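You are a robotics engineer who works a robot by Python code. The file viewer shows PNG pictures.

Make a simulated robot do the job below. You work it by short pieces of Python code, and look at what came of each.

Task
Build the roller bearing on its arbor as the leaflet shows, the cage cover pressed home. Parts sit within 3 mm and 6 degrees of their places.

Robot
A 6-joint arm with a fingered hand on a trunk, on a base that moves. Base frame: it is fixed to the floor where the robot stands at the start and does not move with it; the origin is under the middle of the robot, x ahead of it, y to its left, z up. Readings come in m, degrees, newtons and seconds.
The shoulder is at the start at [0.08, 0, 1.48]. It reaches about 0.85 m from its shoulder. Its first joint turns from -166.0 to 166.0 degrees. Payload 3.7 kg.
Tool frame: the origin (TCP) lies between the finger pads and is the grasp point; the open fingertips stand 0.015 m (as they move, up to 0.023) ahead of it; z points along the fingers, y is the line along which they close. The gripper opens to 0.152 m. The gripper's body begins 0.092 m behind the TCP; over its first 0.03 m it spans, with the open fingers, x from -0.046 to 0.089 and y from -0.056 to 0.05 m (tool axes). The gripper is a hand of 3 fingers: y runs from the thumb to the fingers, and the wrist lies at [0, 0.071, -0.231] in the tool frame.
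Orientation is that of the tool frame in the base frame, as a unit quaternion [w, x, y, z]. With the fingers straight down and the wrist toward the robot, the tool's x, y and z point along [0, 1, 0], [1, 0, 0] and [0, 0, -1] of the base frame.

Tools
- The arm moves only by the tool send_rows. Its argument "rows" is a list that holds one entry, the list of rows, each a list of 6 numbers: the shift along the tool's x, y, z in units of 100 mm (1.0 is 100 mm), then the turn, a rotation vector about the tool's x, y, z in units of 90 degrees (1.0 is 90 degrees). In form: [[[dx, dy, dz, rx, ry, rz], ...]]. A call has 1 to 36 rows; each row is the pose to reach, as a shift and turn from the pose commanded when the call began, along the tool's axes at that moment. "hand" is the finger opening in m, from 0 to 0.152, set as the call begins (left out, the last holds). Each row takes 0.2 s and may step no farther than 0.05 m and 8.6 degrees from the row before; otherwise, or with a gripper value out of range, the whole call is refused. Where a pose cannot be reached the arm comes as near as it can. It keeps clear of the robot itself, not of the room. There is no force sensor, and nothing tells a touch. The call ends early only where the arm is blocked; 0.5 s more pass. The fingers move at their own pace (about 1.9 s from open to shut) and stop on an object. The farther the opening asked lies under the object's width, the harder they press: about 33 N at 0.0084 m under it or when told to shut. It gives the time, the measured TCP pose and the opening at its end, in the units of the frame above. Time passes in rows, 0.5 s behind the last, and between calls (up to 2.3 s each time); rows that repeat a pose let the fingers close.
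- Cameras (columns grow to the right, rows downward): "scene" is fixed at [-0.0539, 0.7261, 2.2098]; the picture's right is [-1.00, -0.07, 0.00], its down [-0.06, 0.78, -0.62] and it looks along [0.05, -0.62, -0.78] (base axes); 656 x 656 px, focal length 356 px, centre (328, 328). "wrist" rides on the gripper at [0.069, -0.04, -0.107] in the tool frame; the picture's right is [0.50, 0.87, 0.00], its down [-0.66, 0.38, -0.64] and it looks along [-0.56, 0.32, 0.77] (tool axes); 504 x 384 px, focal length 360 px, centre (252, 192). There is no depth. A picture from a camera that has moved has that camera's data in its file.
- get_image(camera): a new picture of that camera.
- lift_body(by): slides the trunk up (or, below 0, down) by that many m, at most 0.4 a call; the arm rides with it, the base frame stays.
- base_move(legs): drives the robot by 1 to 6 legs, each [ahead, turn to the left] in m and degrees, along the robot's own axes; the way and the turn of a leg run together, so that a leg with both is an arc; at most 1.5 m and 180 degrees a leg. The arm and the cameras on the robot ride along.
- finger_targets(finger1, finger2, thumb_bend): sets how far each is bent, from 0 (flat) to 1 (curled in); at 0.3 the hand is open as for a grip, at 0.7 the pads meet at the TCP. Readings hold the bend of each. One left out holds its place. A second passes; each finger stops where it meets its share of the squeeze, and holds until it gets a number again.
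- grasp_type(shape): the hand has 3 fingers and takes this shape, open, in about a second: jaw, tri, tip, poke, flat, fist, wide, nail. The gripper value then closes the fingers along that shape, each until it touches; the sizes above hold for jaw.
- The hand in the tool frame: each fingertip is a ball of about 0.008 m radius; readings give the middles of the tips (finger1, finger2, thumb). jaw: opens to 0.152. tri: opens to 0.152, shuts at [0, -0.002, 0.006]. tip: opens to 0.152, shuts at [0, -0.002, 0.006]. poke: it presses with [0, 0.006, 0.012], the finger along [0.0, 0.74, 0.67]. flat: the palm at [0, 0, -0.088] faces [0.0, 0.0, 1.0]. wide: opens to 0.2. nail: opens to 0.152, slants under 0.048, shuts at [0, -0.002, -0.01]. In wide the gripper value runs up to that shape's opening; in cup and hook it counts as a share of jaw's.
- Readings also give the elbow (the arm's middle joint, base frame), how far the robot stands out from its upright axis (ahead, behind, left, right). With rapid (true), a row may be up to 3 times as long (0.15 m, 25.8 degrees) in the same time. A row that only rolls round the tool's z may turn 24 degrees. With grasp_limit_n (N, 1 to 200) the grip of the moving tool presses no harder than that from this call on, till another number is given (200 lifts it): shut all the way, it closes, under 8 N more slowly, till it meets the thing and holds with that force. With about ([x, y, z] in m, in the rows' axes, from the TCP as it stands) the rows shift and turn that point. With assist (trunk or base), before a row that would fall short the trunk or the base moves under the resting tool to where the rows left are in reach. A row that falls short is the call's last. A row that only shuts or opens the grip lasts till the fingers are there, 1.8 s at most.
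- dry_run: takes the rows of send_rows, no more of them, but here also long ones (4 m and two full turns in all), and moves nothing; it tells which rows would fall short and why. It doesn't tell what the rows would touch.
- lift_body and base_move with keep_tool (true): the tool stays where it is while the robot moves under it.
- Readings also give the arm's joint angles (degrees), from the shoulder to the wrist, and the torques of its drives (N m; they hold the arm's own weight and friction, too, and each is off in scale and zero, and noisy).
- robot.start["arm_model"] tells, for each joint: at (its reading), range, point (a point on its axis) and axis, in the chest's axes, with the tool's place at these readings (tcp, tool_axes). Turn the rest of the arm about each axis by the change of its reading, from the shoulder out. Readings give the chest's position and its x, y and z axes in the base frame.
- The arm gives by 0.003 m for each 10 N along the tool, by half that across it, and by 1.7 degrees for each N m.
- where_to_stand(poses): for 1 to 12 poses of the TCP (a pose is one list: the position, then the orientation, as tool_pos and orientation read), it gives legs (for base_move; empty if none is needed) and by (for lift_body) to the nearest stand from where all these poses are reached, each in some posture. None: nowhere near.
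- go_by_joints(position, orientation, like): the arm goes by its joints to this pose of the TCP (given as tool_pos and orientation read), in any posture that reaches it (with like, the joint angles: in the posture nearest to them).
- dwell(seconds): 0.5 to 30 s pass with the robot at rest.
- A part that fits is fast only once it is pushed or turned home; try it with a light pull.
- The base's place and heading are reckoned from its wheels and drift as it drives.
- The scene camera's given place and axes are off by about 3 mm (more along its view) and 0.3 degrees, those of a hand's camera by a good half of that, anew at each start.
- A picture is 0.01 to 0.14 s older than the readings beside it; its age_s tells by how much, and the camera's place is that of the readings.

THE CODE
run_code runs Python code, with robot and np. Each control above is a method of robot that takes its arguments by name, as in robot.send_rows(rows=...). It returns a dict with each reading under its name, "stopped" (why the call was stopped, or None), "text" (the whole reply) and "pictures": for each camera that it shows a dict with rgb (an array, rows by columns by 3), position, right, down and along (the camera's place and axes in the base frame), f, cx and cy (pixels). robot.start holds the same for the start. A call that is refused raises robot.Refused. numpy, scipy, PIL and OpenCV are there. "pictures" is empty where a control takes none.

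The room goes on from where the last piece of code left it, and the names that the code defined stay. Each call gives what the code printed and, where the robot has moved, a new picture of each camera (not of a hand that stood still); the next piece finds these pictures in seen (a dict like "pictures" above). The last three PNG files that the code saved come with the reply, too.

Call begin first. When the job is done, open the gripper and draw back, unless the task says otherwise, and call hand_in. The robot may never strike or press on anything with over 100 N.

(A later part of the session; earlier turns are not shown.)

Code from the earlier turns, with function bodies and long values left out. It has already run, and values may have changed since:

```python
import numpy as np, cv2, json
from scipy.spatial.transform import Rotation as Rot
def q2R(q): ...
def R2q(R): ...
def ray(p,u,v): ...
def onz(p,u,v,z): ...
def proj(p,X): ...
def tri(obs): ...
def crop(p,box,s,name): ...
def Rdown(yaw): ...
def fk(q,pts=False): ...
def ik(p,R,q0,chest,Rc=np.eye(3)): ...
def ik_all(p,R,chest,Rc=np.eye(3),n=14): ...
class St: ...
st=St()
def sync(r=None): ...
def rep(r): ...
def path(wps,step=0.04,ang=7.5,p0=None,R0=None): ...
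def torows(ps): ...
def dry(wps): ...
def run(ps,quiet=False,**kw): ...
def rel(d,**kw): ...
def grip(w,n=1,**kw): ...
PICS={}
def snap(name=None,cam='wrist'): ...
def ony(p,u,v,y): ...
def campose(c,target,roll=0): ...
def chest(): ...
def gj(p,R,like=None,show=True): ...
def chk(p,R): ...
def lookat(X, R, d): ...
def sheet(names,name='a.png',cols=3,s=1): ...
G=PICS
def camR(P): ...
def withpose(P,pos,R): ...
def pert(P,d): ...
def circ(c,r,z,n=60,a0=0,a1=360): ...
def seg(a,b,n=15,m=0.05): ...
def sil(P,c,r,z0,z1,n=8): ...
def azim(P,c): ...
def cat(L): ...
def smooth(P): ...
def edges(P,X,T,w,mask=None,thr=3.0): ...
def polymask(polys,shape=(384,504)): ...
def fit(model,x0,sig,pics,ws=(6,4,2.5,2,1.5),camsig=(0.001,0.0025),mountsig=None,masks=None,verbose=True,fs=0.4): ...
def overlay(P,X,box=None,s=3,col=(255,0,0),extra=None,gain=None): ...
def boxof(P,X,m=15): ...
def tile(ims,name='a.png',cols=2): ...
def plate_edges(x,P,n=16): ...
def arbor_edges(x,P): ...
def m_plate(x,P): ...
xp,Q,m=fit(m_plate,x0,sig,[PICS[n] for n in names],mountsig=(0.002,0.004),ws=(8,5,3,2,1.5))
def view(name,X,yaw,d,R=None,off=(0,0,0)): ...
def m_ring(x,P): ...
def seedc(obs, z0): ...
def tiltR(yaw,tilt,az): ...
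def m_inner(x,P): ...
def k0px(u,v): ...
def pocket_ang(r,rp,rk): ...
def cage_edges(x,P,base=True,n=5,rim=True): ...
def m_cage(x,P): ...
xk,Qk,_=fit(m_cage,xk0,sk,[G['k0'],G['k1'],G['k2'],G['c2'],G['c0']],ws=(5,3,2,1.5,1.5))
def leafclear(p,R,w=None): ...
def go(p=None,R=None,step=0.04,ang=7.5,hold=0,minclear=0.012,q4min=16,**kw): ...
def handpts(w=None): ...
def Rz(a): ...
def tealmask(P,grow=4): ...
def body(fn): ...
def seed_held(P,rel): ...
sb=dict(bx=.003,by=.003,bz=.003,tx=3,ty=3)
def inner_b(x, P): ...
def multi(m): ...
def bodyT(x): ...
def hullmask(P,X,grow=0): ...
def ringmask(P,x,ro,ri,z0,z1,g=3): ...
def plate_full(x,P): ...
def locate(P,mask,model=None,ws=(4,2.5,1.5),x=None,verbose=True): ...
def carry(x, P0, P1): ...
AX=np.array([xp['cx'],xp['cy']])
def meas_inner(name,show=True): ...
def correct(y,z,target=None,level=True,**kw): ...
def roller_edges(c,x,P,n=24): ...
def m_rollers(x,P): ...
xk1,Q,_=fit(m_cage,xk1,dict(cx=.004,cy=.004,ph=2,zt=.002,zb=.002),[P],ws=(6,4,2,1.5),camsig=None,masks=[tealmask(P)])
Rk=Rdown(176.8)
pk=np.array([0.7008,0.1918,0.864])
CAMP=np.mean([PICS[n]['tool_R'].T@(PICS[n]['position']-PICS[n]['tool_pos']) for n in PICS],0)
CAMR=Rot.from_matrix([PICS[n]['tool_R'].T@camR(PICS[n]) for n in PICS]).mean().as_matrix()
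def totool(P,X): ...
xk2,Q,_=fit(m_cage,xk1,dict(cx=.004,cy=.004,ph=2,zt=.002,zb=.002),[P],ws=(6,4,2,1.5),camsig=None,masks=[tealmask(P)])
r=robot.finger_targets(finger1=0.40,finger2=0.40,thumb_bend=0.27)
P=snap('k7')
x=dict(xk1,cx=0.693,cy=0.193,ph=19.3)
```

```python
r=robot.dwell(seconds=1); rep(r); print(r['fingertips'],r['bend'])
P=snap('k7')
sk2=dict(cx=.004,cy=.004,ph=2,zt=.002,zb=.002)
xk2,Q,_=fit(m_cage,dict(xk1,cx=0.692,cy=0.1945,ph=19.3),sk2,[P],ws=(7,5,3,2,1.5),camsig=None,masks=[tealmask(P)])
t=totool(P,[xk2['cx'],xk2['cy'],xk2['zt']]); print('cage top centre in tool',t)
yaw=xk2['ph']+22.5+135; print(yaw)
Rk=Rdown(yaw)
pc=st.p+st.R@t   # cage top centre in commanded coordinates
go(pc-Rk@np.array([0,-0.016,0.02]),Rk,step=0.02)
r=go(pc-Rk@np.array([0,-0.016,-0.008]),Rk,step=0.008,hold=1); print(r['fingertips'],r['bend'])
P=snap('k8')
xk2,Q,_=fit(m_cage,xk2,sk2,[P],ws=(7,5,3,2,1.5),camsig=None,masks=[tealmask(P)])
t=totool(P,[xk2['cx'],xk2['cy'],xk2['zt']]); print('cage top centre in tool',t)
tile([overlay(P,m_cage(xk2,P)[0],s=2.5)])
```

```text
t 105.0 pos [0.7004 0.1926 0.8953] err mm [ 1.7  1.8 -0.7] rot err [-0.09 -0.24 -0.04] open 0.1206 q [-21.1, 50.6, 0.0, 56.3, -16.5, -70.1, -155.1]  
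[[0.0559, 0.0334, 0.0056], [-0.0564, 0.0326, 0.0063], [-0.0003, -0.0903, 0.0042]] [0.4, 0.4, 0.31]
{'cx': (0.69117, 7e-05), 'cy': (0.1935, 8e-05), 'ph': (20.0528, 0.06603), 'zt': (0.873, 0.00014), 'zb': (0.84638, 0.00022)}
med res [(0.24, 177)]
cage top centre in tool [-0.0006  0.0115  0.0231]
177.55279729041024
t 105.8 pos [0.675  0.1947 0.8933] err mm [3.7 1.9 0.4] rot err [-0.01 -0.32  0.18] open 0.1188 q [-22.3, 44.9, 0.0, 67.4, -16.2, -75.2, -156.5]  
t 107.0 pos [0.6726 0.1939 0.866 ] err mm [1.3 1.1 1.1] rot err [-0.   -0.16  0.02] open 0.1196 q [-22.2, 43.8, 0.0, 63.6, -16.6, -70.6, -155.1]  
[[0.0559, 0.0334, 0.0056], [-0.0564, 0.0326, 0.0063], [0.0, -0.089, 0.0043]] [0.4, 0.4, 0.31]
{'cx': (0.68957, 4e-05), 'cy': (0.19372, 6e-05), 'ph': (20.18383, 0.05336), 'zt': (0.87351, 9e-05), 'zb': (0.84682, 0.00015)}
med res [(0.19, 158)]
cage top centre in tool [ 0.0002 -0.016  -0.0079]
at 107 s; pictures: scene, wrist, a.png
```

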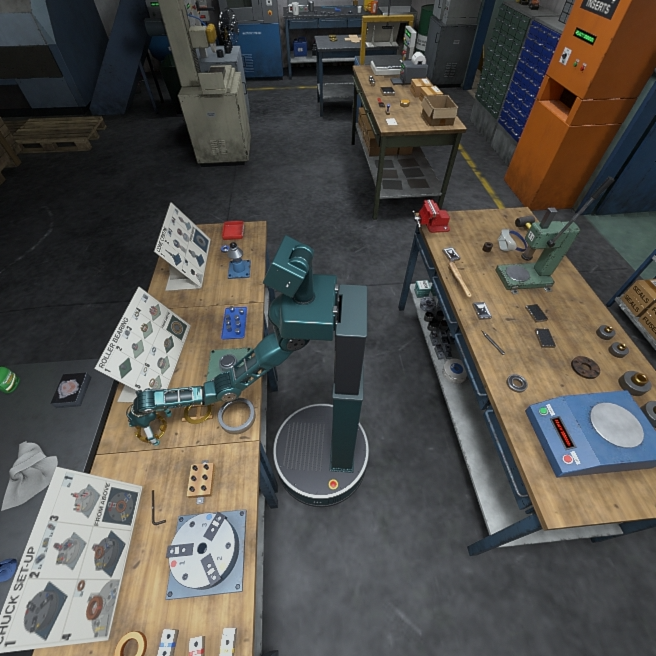

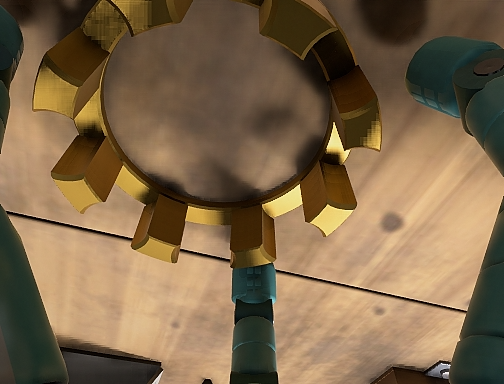

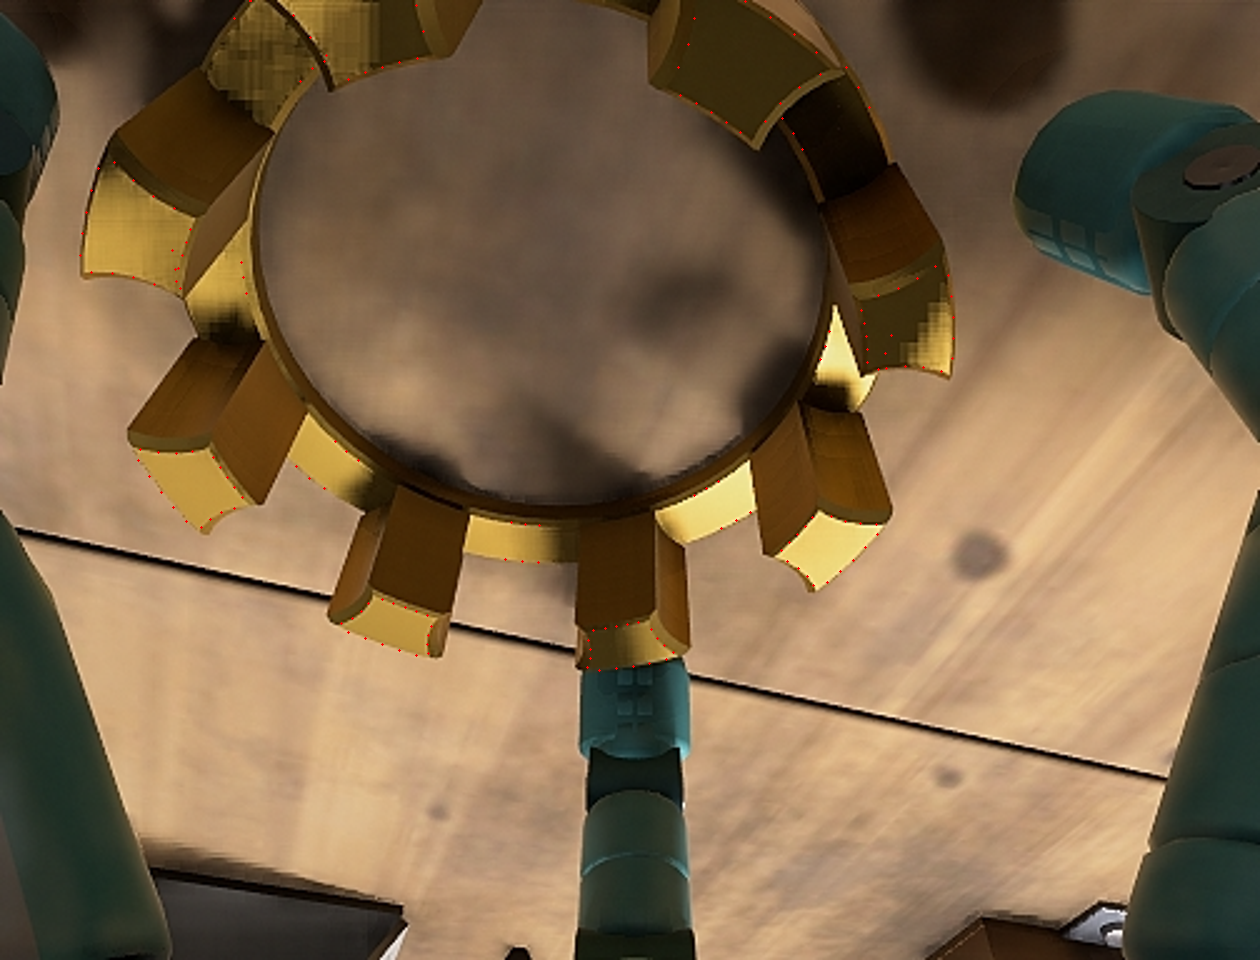

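```python
r=robot.finger_targets(finger1=0.445,finger2=0.445,thumb_bend=0.31); st.last=r; print(r['fingertips'],r['bend'])
r=robot.finger_targets(finger1=0.49,finger2=0.49,thumb_bend=0.355); st.last=r; print(r['fingertips'],r['bend'])
r=robot.dwell(seconds=0.6); st.last=r; print(r['fingertips'],r['bend'],r['joint torques'])
snap('k9')
r=rel([0,0,0.012],step=0.004,hold=1); print(r['fingertips'],r['joint torques'])
snap('k10'); sheet(['k9','k10'],cols=2,s=1.8)
```

```text
[[0.0503, 0.0286, 0.0063], [-0.0494, 0.0295, 0.0065], [-0.0006, -0.085, 0.0057]] [0.44, 0.44, 0.32]
[[0.0438, 0.0251, 0.0068], [-0.0448, 0.0266, 0.007], [-0.0002, -0.0804, 0.0056]] [0.48, 0.47, 0.35]
[[0.0438, 0.0251, 0.0068], [-0.0448, 0.0266, 0.007], [-0.0002, -0.0804, 0.0056]] [0.48, 0.47, 0.34] [-0.49, 16.24, -0.26, 5.0, -0.26, 0.4, -0.1]
t 111.2 pos [0.674  0.1927 0.877 ] err mm [ 2.7 -0.1  0.1] rot err [-0.    0.    0.02] open 0.1 q [-22.1, 44.3, 0.0, 65.3, -16.2, -72.8, -155.9]  
[[0.0438, 0.0251, 0.0068], [-0.0448, 0.0266, 0.007], [-0.0002, -0.0804, 0.0056]] [-0.59, 19.94, -0.36, 7.18, -0.42, 1.02, -0.08]
at 111 s; pictures: scene, wrist, a.png
```

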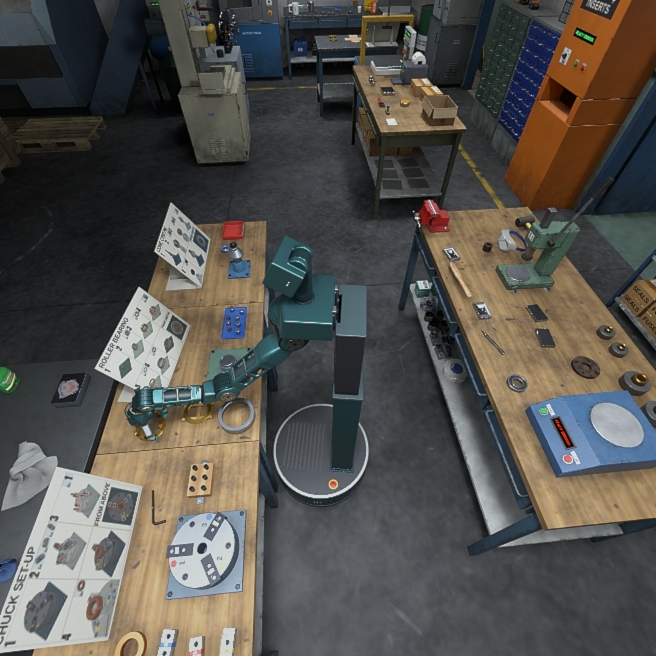

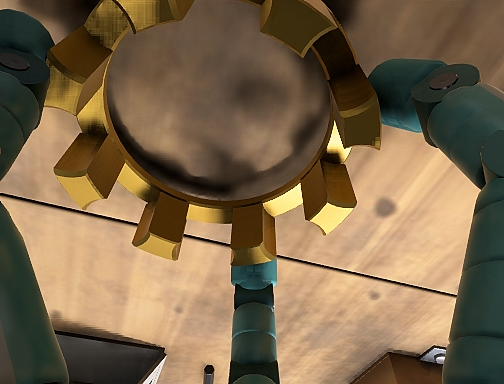

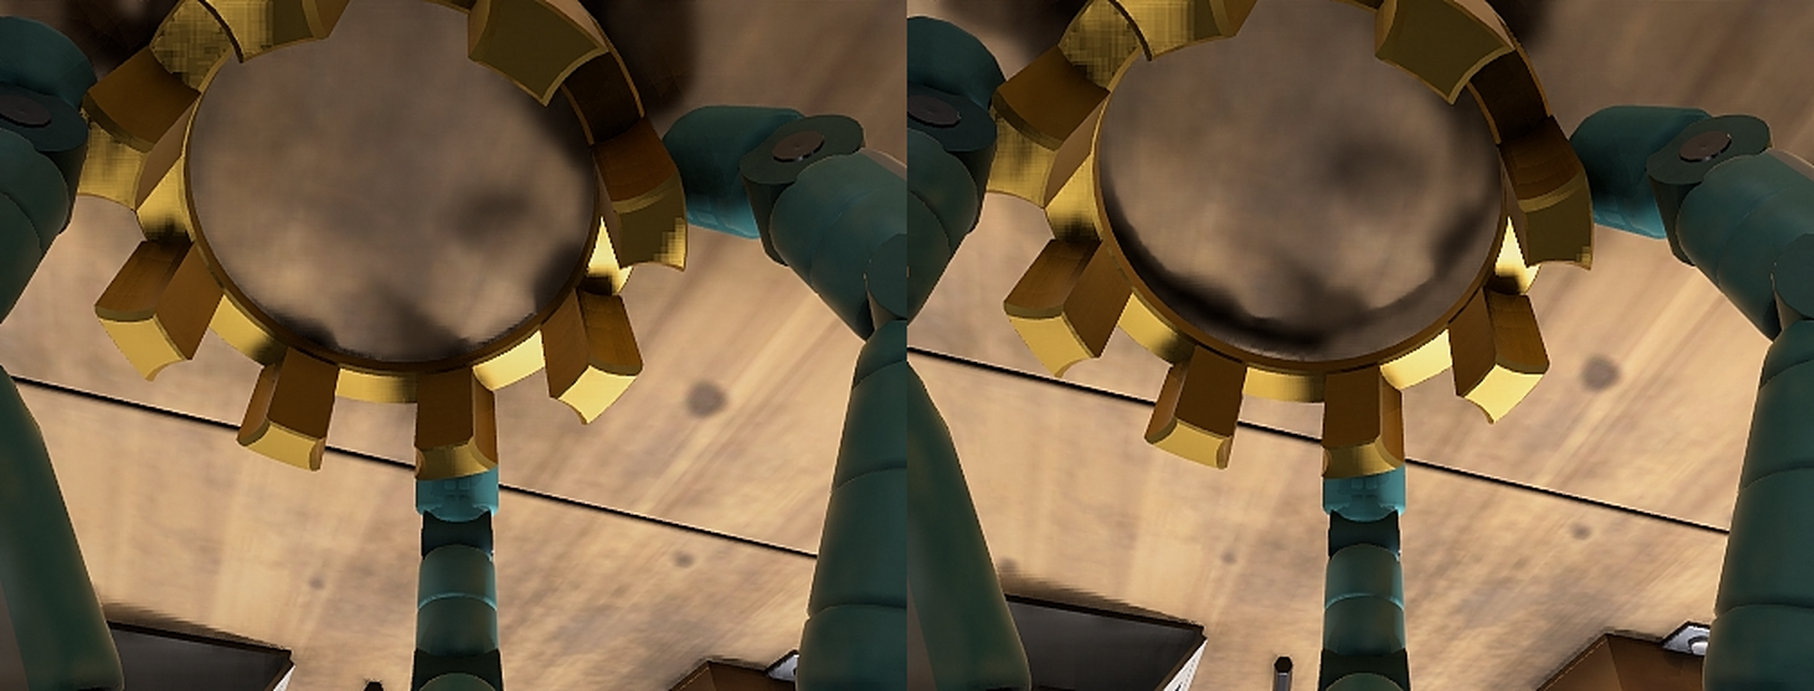

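```python
r=robot.finger_targets(finger1=0.50,finger2=0.50,thumb_bend=0.365); st.last=r; print(r['fingertips'],r['bend'])
rel([0,0,0.07],step=0.012); P=snap('k11')
FM=tealmask(P)
def cage_b(x,P): return cat(cage_edges(dict(x,cx=0,cy=0),P))
m_cageb=body(cage_b)
sh_k={k:xk[k] for k in('ro','ri','rp','rk','rob','rib')}; sh_k.update(zt=0.0315,zb=0.0315-0.0267)
t=P['tool_pos']+P['tool_R']@np.array([0.0002,-0.0157,-0.0079+0.0315])
sbk=dict(sb,ph=2)
x,_,_=fit(m_cageb,dict(sh_k,bx=t[0],by=t[1],bz=t[2],tx=0,ty=0,ph=20.2),sbk,[P],ws=(6,4,2.5,1.5),camsig=None,masks=[FM])
held=dict(x=x,P=P)
tile([overlay(P,m_cageb(x,P)[0],s=2.5)])
go([0.60,0.13,0.95],Rz(-10)@st.R,step=0.02,ang=4)
r=robot.lift_body(by=0.12,keep_tool=True); rep(r); print(r['chest position'],r['fingertips'])
```

```text
[[0.0453, 0.0262, 0.0076], [-0.0478, 0.028, 0.0073], [-0.0004, -0.0879, 0.0031]] [0.47, 0.45, 0.35]
t 114.1 pos [0.6747 0.1938 0.9475] err mm [3.4 1.  0.6] rot err [-0.01 -0.32  0.02] open 0.0913 q [-22.2, 48.5, 0.0, 72.5, -15.7, -83.6, -159.0]  
{'bx': (0.69082, 0.00018), 'by': (0.19411, 0.00026), 'bz': (0.92352, 0.00032), 'tx': (2.56419, 0.35961), 'ty': (-2.34507, 0.38285), 'ph': (20.61143, 0.23386)}
med res [(0.43, 22)]
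t 115.7 pos [0.6041 0.1313 0.9491] err mm [ 4.1  1.3 -0.9] rot err [-0.18 -0.14  0.02] open 0.0913 q [-19.4, 36.4, 0.0, 98.8, -20.2, -99.0, -158.0]  
t 118.2 pos [0.604  0.1315 0.9486] err mm [ 4.   1.5 -1.4] rot err [-0.18 -0.14  0.11] open 0.0913 q [-19.5, 27.2, 0.0, 87.0, -20.3, -79.4, -150.8]  
[0.0403, 0.0002, 1.3912] [[0.0404, 0.0223, 0.0064], [-0.04, 0.0231, 0.0058], [0.0002, -0.0757, 0.0058]]
at 118 s; pictures: scene, wrist, a.png
```

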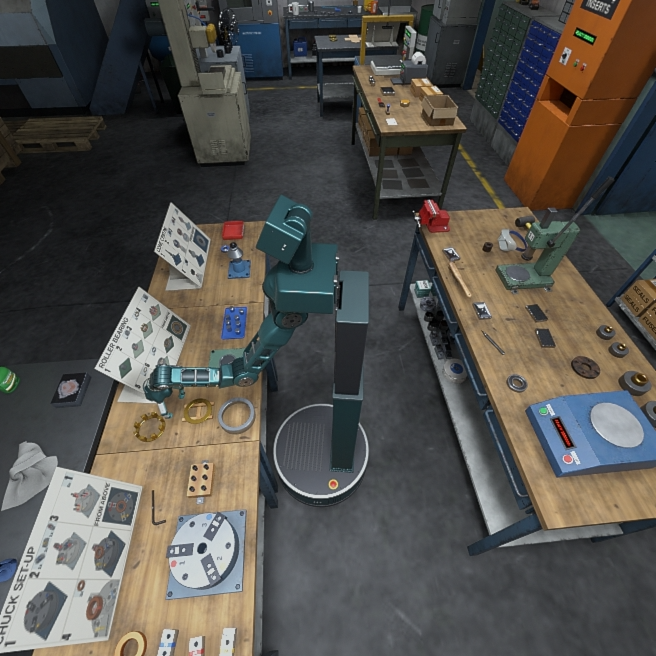

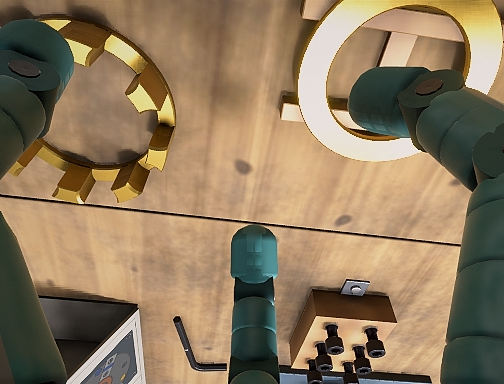

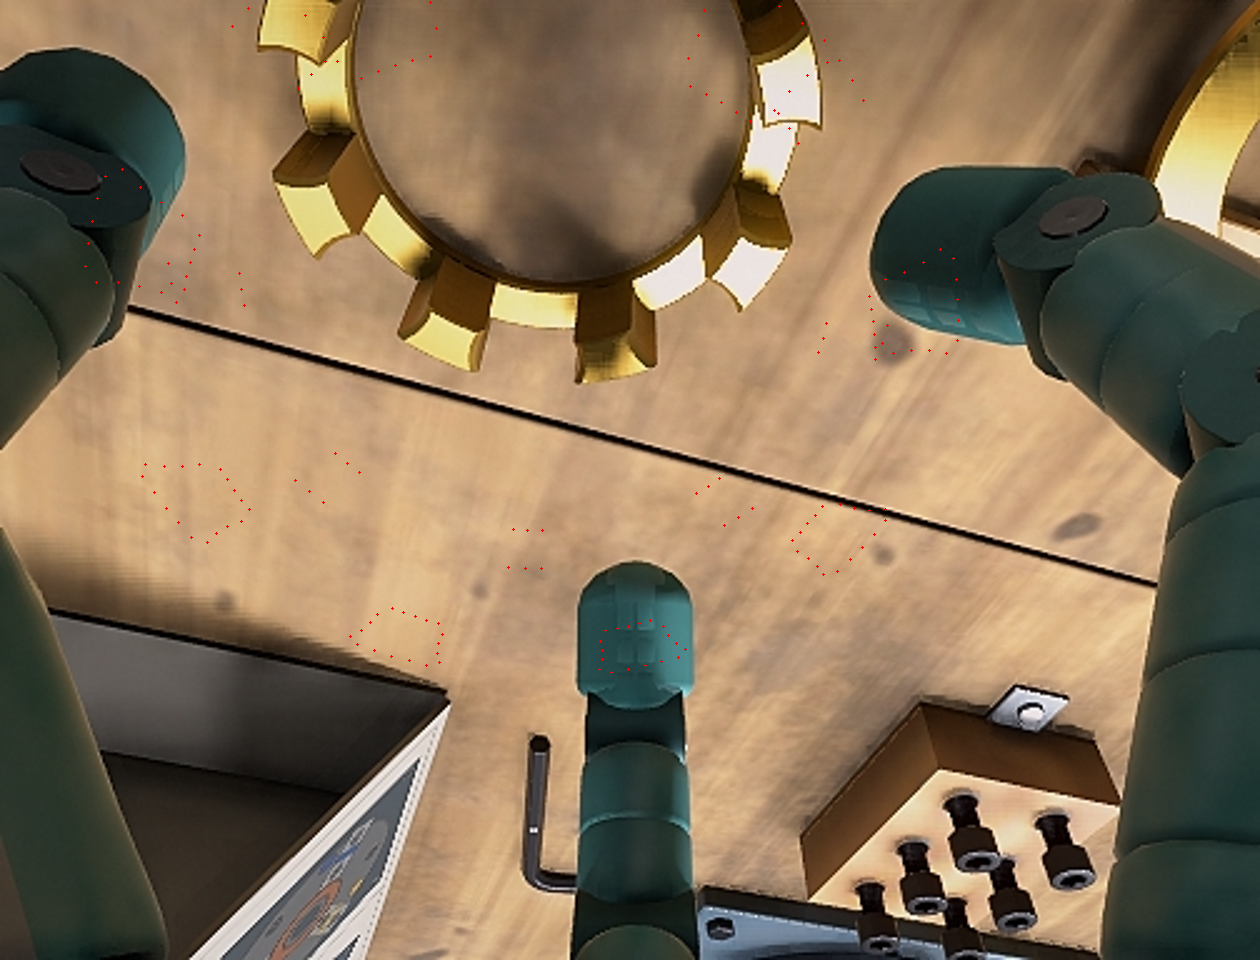

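```python
r=robot.lift_body(by=-0.12,keep_tool=True); rep(r)
r=robot.finger_targets(finger1=0.40,finger2=0.40,thumb_bend=0.27); st.last=r
go([0.672,0.175,0.925],Rdown(177),hold=3); P=snap('k12')
xk2,Q,_=fit(m_cage,dict(xk1,cx=0.690,cy=0.1937,ph=20.2),sk2,[P],ws=(8,5,3,2,1.5),camsig=None,masks=[tealmask(P)])
t=totool(P,[xk2['cx'],xk2['cy'],xk2['zt']]); print('cage top centre in tool',t,st.last['fingertips'])
tile([overlay(P,m_cage(xk2,P)[0],s=2.5)])
```

```text
t 120.6 pos [0.604  0.1315 0.9496] err mm [ 4.   1.5 -0.4] rot err [-0.18 -0.14  0.11] open 0.0913 q [-19.5, 36.6, 0.0, 98.9, -20.2, -99.3, -158.1]  
t 123.1 pos [0.6745 0.1758 0.9256] err mm [2.5 0.8 0.6] rot err [ 0.08 -0.08 -0.16] open 0.1195 q [-20.4, 46.3, 0.0, 72.6, -15.0, -81.6, -159.3]  
{'cx': (0.69567, 6e-05), 'cy': (0.19242, 9e-05), 'ph': (20.14082, 0.0753), 'zt': (0.87269, 0.00017), 'zb': (0.84567, 0.00026)}
med res [(0.14, 163)]
cage top centre in tool [-0.0169 -0.0204  0.0543] [[0.0571, 0.0334, 0.0059], [-0.0563, 0.0333, 0.006], [0.0, -0.0888, 0.0042]]
at 123 s; pictures: scene, wrist, a.png
```

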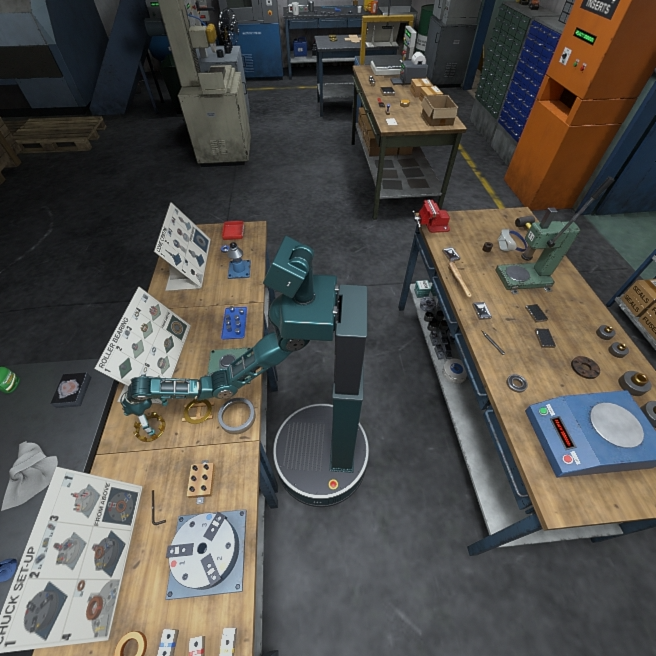

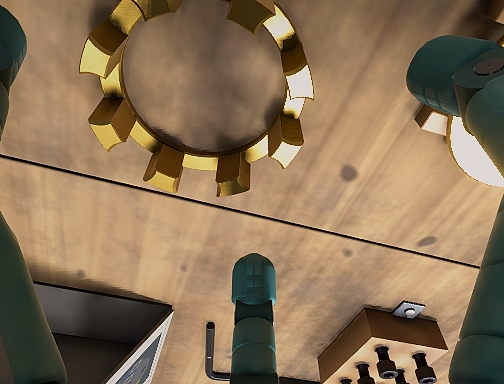

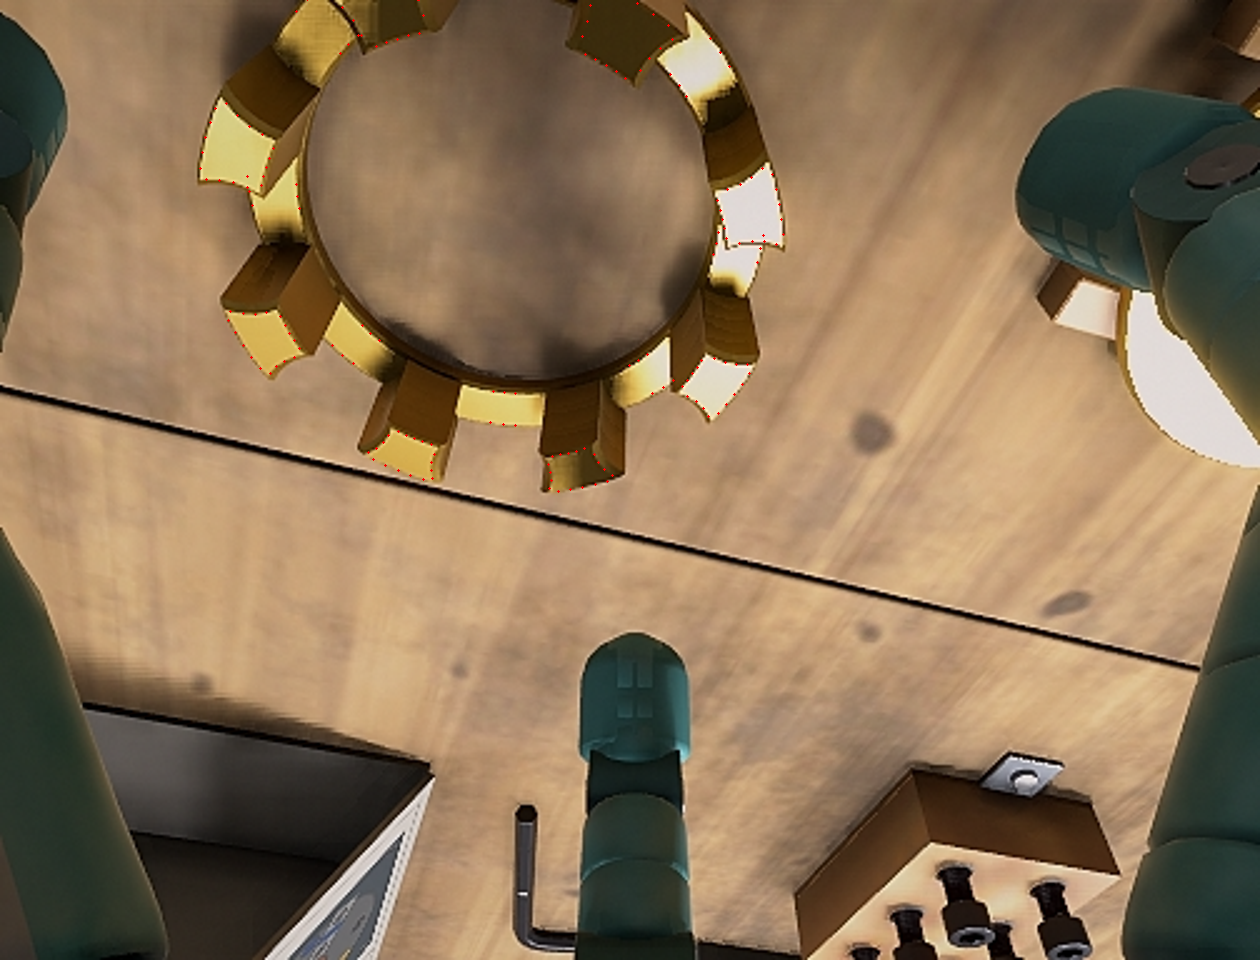

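```python
Rk=Rdown(xk2['ph']+157.5); pc=st.p+st.R@t
go(pc-Rk@np.array([0,-0.016,0.02]),Rk,step=0.02)
r=go(pc-Rk@np.array([0,-0.016,-0.008]),Rk,step=0.008,hold=1)
P=snap('k13')
xk2,Q,_=fit(m_cage,xk2,sk2,[P],ws=(7,5,3,2,1.5),camsig=None,masks=[tealmask(P)])
t=totool(P,[xk2['cx'],xk2['cy'],xk2['zt']]); print('cage top centre in tool',t)
if np.linalg.norm(t[:2]-[0,-0.016])>0.0012: rel(st.R@np.r_[t[:2]-[0,-0.016],0])
r=robot.finger_targets(finger1=0.50,finger2=0.50,thumb_bend=0.365); st.last=r; print(r['fingertips'],r['bend'])
r=robot.dwell(seconds=1.0); st.last=r; print(r['fingertips'],r['bend'],r['joint torques'])
snap('k14')
r=rel([0,0,0.010],step=0.004,hold=3); print(r['fingertips'],r['joint torques'])
snap('k15'); sheet(['k14','k15'],cols=2,s=1.8)
```

```text
t 124.0 pos [0.6817 0.1935 0.8894] err mm [ 4.5  2.  -1.3] rot err [ 0.08 -0.08 -0.07] open 0.1195 q [-21.8, 46.3, 0.0, 64.2, -15.9, -73.7, -156.4]  
t 125.1 pos [0.6798 0.1919 0.8623] err mm [ 2.6  0.4 -0.4] rot err [ 0.08 -0.08  0.09] open 0.1195 q [-21.7, 45.0, 0.0, 60.9, -16.3, -69.1, -155.0]  
{'cx': (0.69684, 4e-05), 'cy': (0.19196, 7e-05), 'ph': (20.0021, 0.05263), 'zt': (0.87365, 9e-05), 'zb': (0.84688, 0.00016)}
med res [(0.22, 163)]
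cage top centre in tool [ 0.0001 -0.0157 -0.0107]
[[0.0443, 0.0265, 0.0071], [-0.0452, 0.0258, 0.0067], [-0.0008, -0.0805, 0.0061]] [0.47, 0.47, 0.35]
[[0.0443, 0.0265, 0.0071], [-0.0452, 0.0258, 0.0067], [-0.0008, -0.0805, 0.0061]] [0.47, 0.47, 0.35] [-0.62, 16.5, -0.12, 5.0, -0.25, 0.41, -0.09]
t 128.6 pos [0.683  0.1935 0.8723] err mm [ 5.8  2.  -0.4] rot err [ 0.17  0.16 -0.07] open 0.1007 q [-21.7, 45.6, 0.0, 61.9, -16.1, -70.8, -155.6]  
[[0.0443, 0.0265, 0.0071], [-0.0452, 0.0258, 0.0067], [-0.0008, -0.0805, 0.0061]] [-0.39, 20.32, -0.43, 7.39, -0.43, 0.94, -0.04]
at 129 s; pictures: scene, wrist, a.png
```

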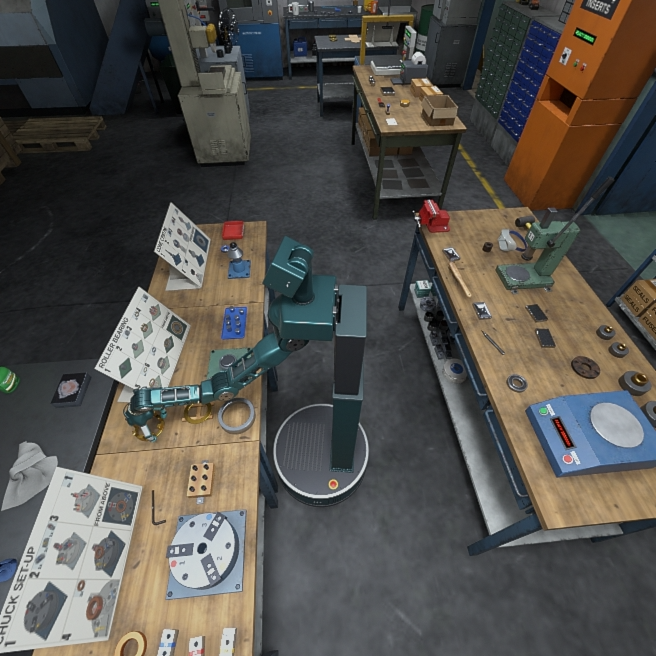

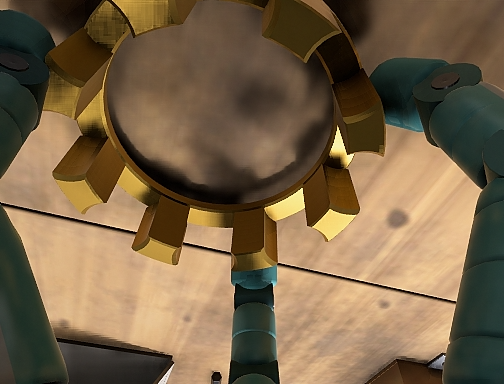

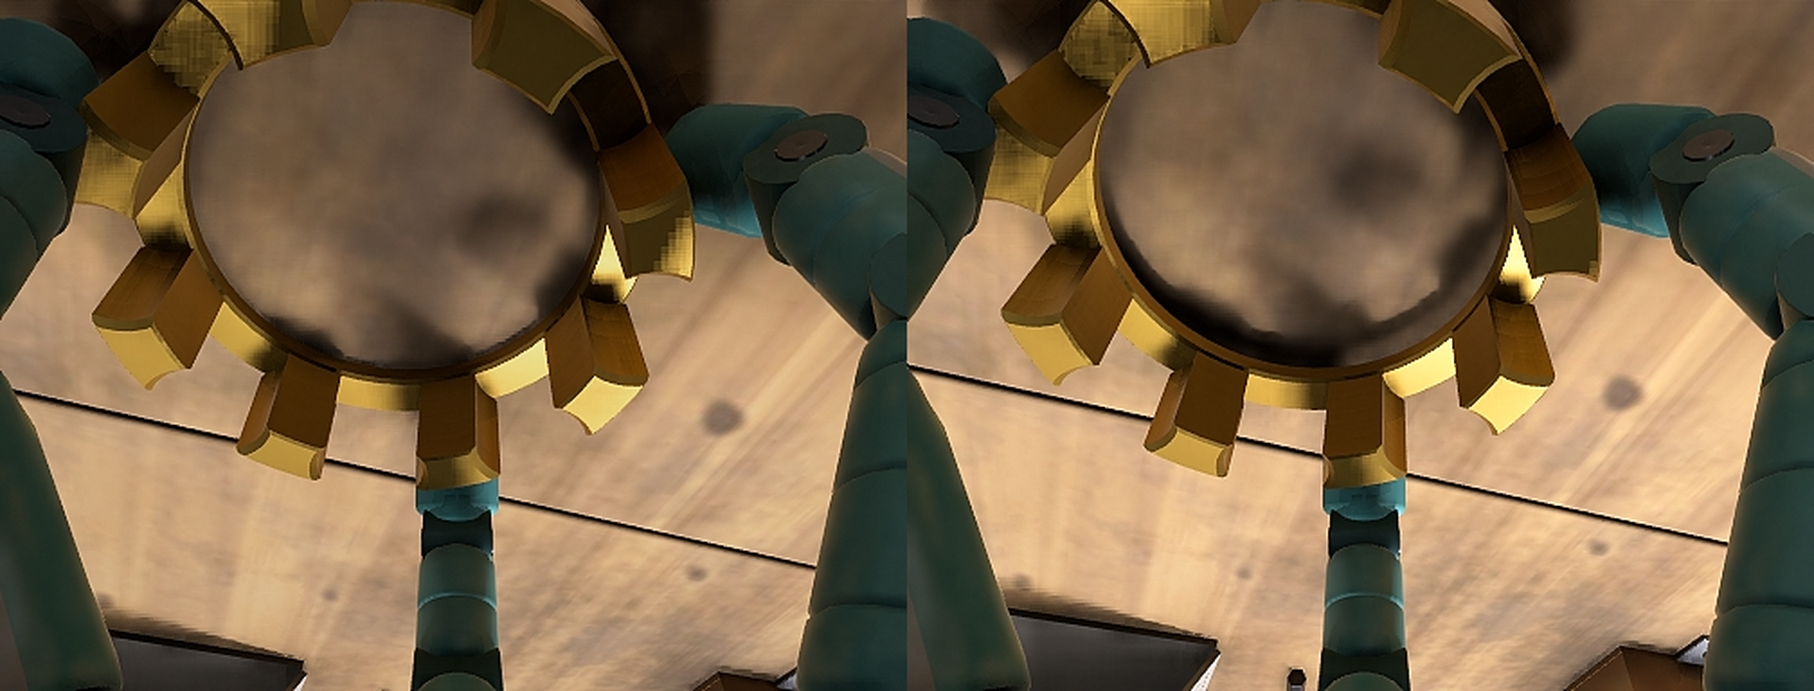

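```python
def ring_edges(x,P,low=True):
    c=np.array([x['cx']+x['ix'],x['cy']+x['iy']]); az=azim(P,c); H=x['zi']
    L=[circ(c,0.038,H-0.0015,12,az-60,az+60),circ(c,0.0365,H,30,az-130,az+130),circ(c,0.0373,H-0.0005,8,az+150,az+210),circ(c,0.0315,H,24,az-100,az+100)]
    if low: L+=[circ(c,0.044,H-0.03256,20,az-100,az+100),circ(c,0.038,H-0.03256,16,az-60,az+60)]
    return L
def top_edges(x,P): return [circ((x['cx'],x['cy']),x['r1'],x['z1'],50)]
def m_s(x,P):
    c=np.array([x['cx']+x['ix'],x['cy']+x['iy']]); az=azim(P,c)
    return cat(plate_edges(x,P,30)+top_edges(x,P)+ring_edges(x,P)+[circ(c,0.044,x['zf0'],12,az-40,az+40)])
x0=dict(xp,ix=0,iy=0,zi=0.8932,zf0=0.854)
xq,Q,_=fit(m_s,x0,dict(ix=.0005,iy=.0005,zi=.002,zf0=.002,z1=.001,r1=.0005),[G['s0'],G['r0']],ws=(4,2.5,1.5,1.5),camsig=(0.0015,0.0025))
tile([overlay(P,m_s(xq,P)[0],boxof(P,cat(ring_edges(xq,P))[0],20),s=5,gain=0.6) for P in Q],'b.png')
rel([0,0,0.075],step=0.012); P=snap('k16')
FM=tealmask(P)
t=P['tool_pos']+P['tool_R']@np.array([0.0002,-0.0157,-0.0107+0.0315])
x,_,_=fit(m_cageb,dict(sh_k,bx=t[0],by=t[1],bz=t[2],tx=0,ty=0,ph=20.0),sbk,[P],ws=(7,5,3,2,1.5),camsig=None,masks=[FM])
held=dict(x=x,P=P)
tile([overlay(P,m_cageb(x,P)[0],s=2.5)])
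```

```text
{'r1': (0.02737, 0.00011), 'z1': (0.89719, 0.00019), 'ix': (9e-05, 0.00013), 'iy': (-0.00061, 0.00019), 'zi': (0.89243, 0.00024), 'zf0': (0.85462, 0.00034)}
med res [(0.21, 280), (0.18, 214)]
t 130.6 pos [0.6832 0.1922 0.9467] err mm [ 6.   0.7 -1. ] rot err [ 0.17  0.16 -0.07] open 0.1007 q [-21.6, 50.1, 0.0, 69.4, -15.2, -82.3, -159.0]  
{'bx': (0.69795, 6e-05), 'by': (0.19164, 0.00011), 'bz': (0.92481, 0.00012), 'tx': (-0.29462, 0.10754), 'ty': (1.66627, 0.11653), 'ph': (20.01942, 0.07514)}
med res [(0.27, 153)]
at 131 s; pictures: scene, wrist, b.png, a.png
```

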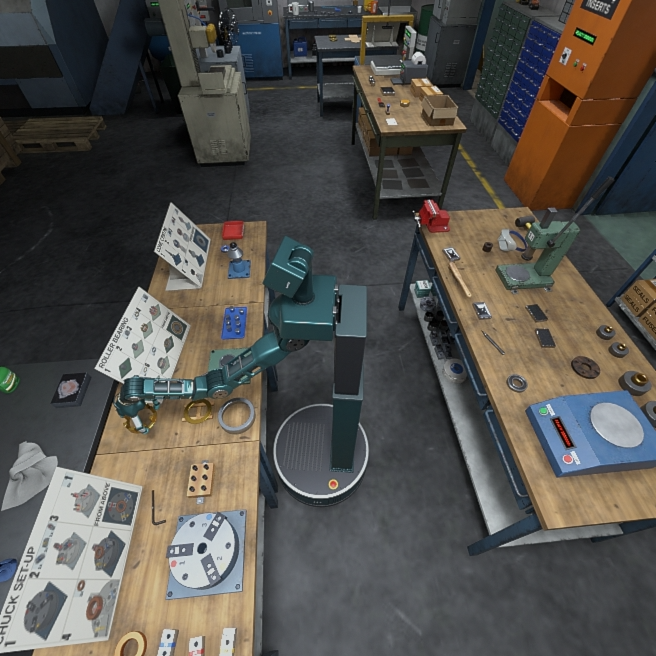

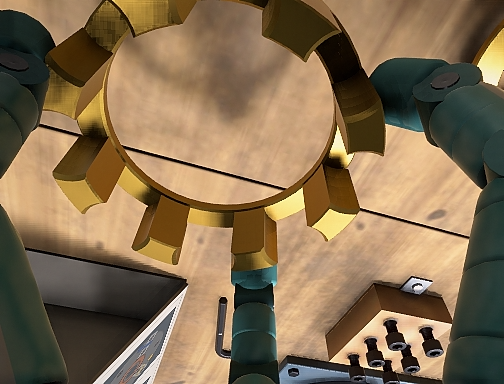

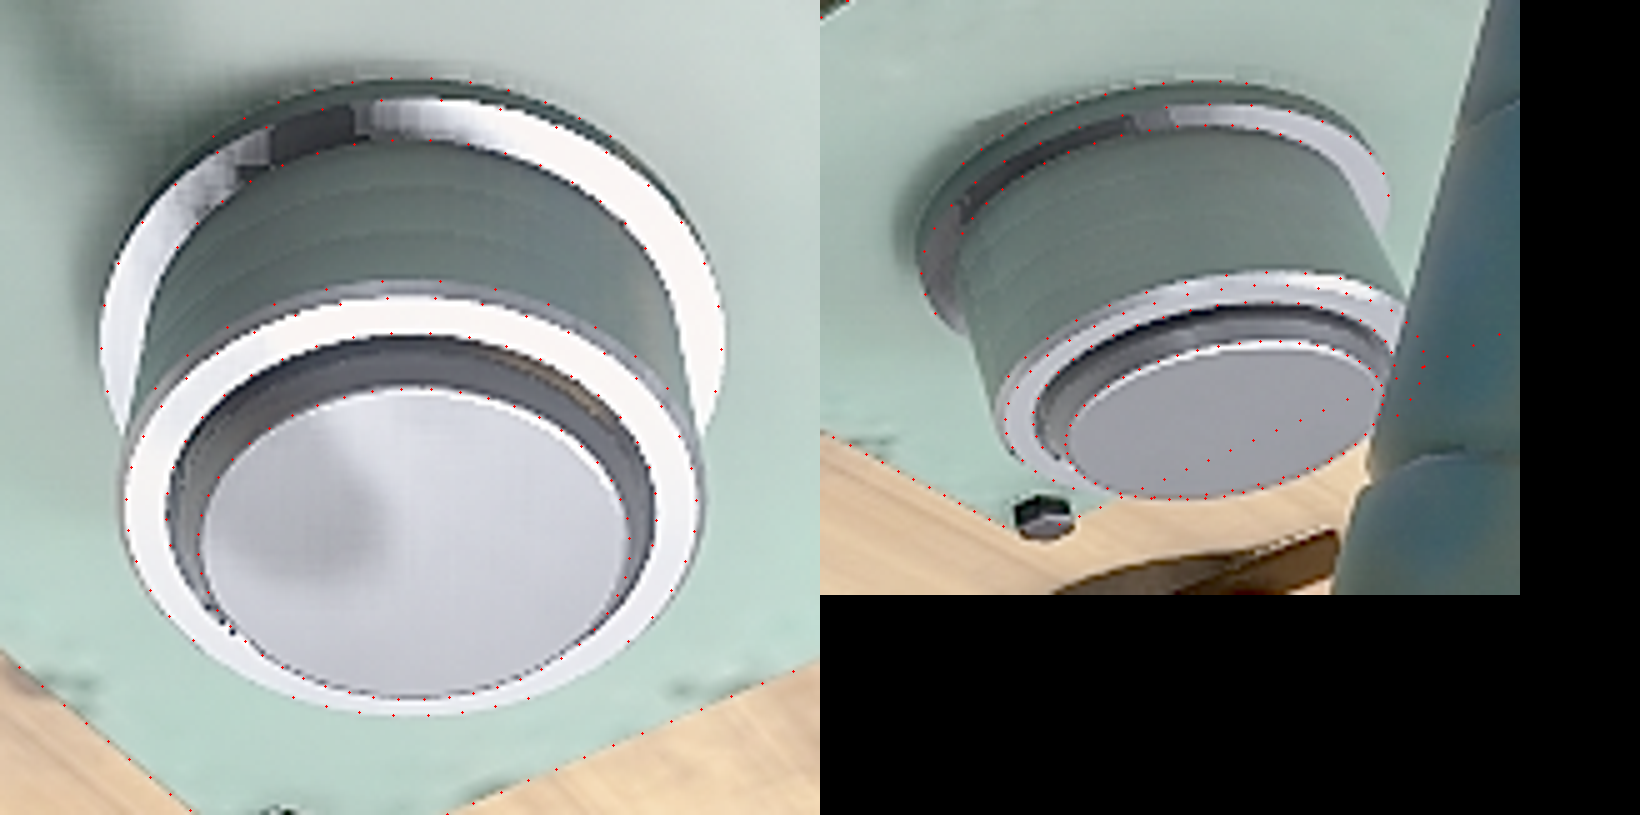

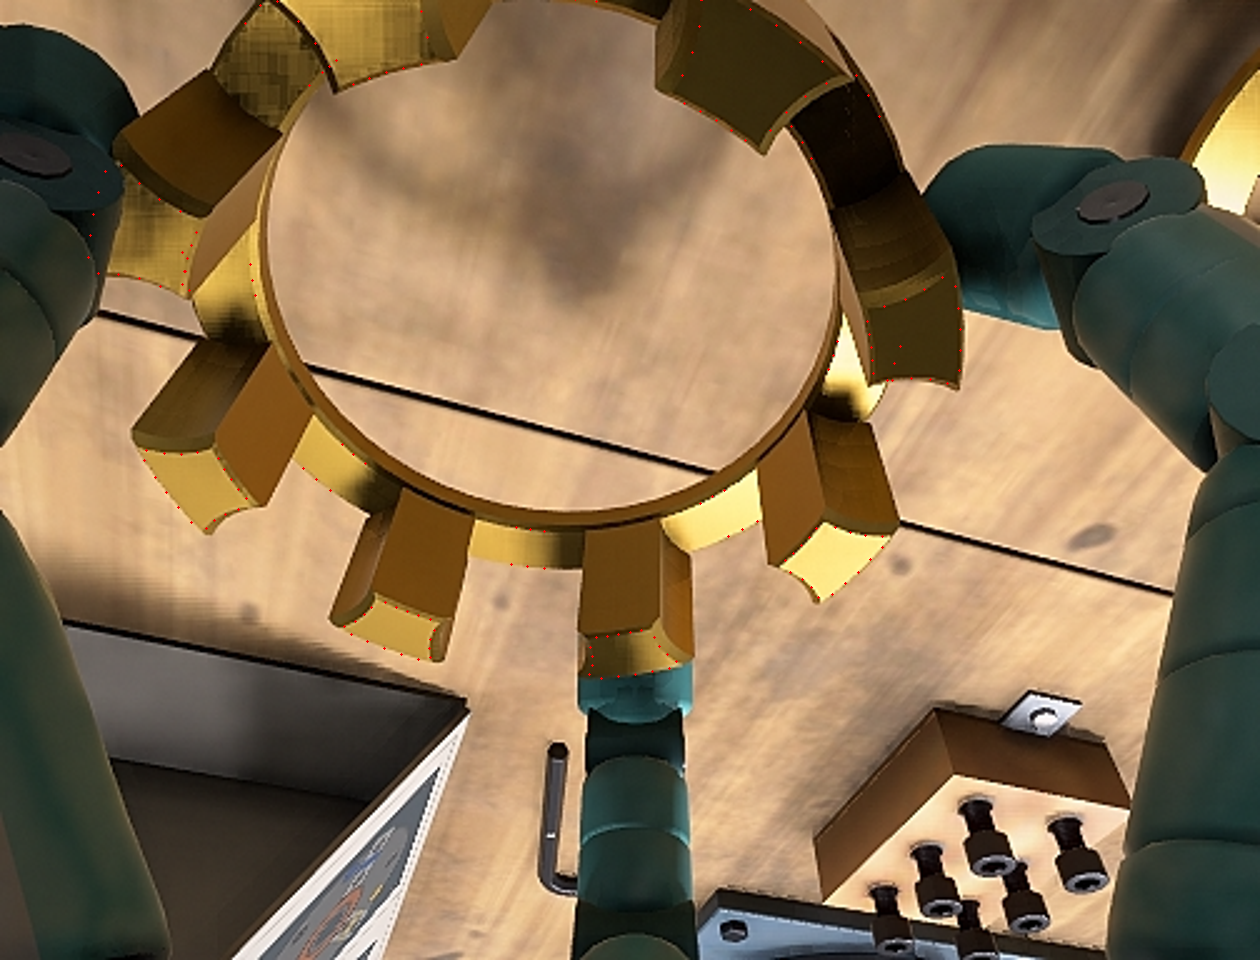

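```python
def goldmask(P,grow=3):
    r,g,b=[P['rgb'][...,i].astype(float) for i in range(3)]
    m=((b<0.52*r)&(r>25)).astype(np.uint8); m=cv2.morphologyEx(m,cv2.MORPH_CLOSE,np.ones((7,7),np.uint8))
    return cv2.dilate(m,np.ones((2*grow+1,)*2,np.uint8)).astype(bool)
def cagemask(P,x,g=2):
    Rb,t=bodyT(x); m=ringmask(P,x,(0.0565,0.0565),0.045,0.0,0.005,g)
    for k in range(8):
        a=x['ph']+45*k; X=np.vstack([circ((0,0),r,z,5,a+9,a+36)[0] for r in(0.045,0.0565) for z in(0,0.0315)]); m|=hullmask(P,X@Rb.T+t,g)
    return m
def m_s2(x,P): return cat(plate_edges(x,P,40)+top_edges(x,P)+ring_edges(x,P))
IX=AX+[xq['ix'],xq['iy']]
def meas_cage(name,show=True):
    P=snap(name); x=carry(held['x'],held['P'],P)
    x,_,_=fit(m_cageb,x,sbk,[P],ws=(4,2.5,1.5),camsig=None,masks=[FM],verbose=False); held.update(x=x,P=P)
    Q=locate(P,FM|cagemask(P,x),m_s2,x=xq); y=carry(x,P,Q)
    print('cage off mm',(np.array([y['bx'],y['by']])-IX)*1e3,'z',round(y['bz'],4),'tilt',round(y['tx'],2),round(y['ty'],2),'ph',round(y['ph']%45,2))
    if show: tile([overlay(Q,m_s2(xq,Q)[0],s=2.5,gain=0.7,extra=[(m_cageb(y,Q)[0],(0,255,0))])])
    return y
go([0.58,0.12,0.95],Rz(-14)@st.R,step=0.02,ang=4)
r=robot.lift_body(by=0.12,keep_tool=True); rep(r); print(r['chest position'],r['fingertips'])
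R=Rz(-41.8)@st.R
go(np.r_[IX,0.945]-R@np.array([0,-0.0157,0])-[0.004,0.001,0],R,step=0.02,ang=4,hold=2)
y=meas_cage('k17')
```

```text
t 132.5 pos [0.5852 0.1194 0.9502] err mm [ 5.2 -0.6  0.2] rot err [-0.18 -0.14  0.1 ] open 0.1006 q [-19.5, 34.0, 0.0, 104.1, -22.8, -102.7, -156.5]  
t 134.8 pos [0.5857 0.1206 0.9481] err mm [ 5.7  0.6 -1.9] rot err [-0.25 -0.05  0.1 ] open 0.1006 q [-19.6, 24.3, 0.0, 92.5, -22.5, -83.1, -148.3]  
[0.0414, -0.0008, 1.3892] [[0.0443, 0.0265, 0.0071], [-0.0452, 0.0258, 0.0067], [-0.0008, -0.0805, 0.0061]]
t 138.3 pos [ 0.444  -0.1012  0.9445] err mm [ 6.9 -0.2 -0.5] rot err [-0.11 -0.03  0.1 ] open 0.1001 q [8.1, 3.5, 0.0, 122.1, -29.6, -96.2, -141.2]  
cam shift mm [-0.2771 -0.8474 -0.3323] rot [-0.0298 -0.0177  0.0228]
cage off mm [ 2.8438 -0.6159] z 0.921 tilt 1.07 0.85 ph 9.44
at 138 s; pictures: scene, wrist, a.png
```

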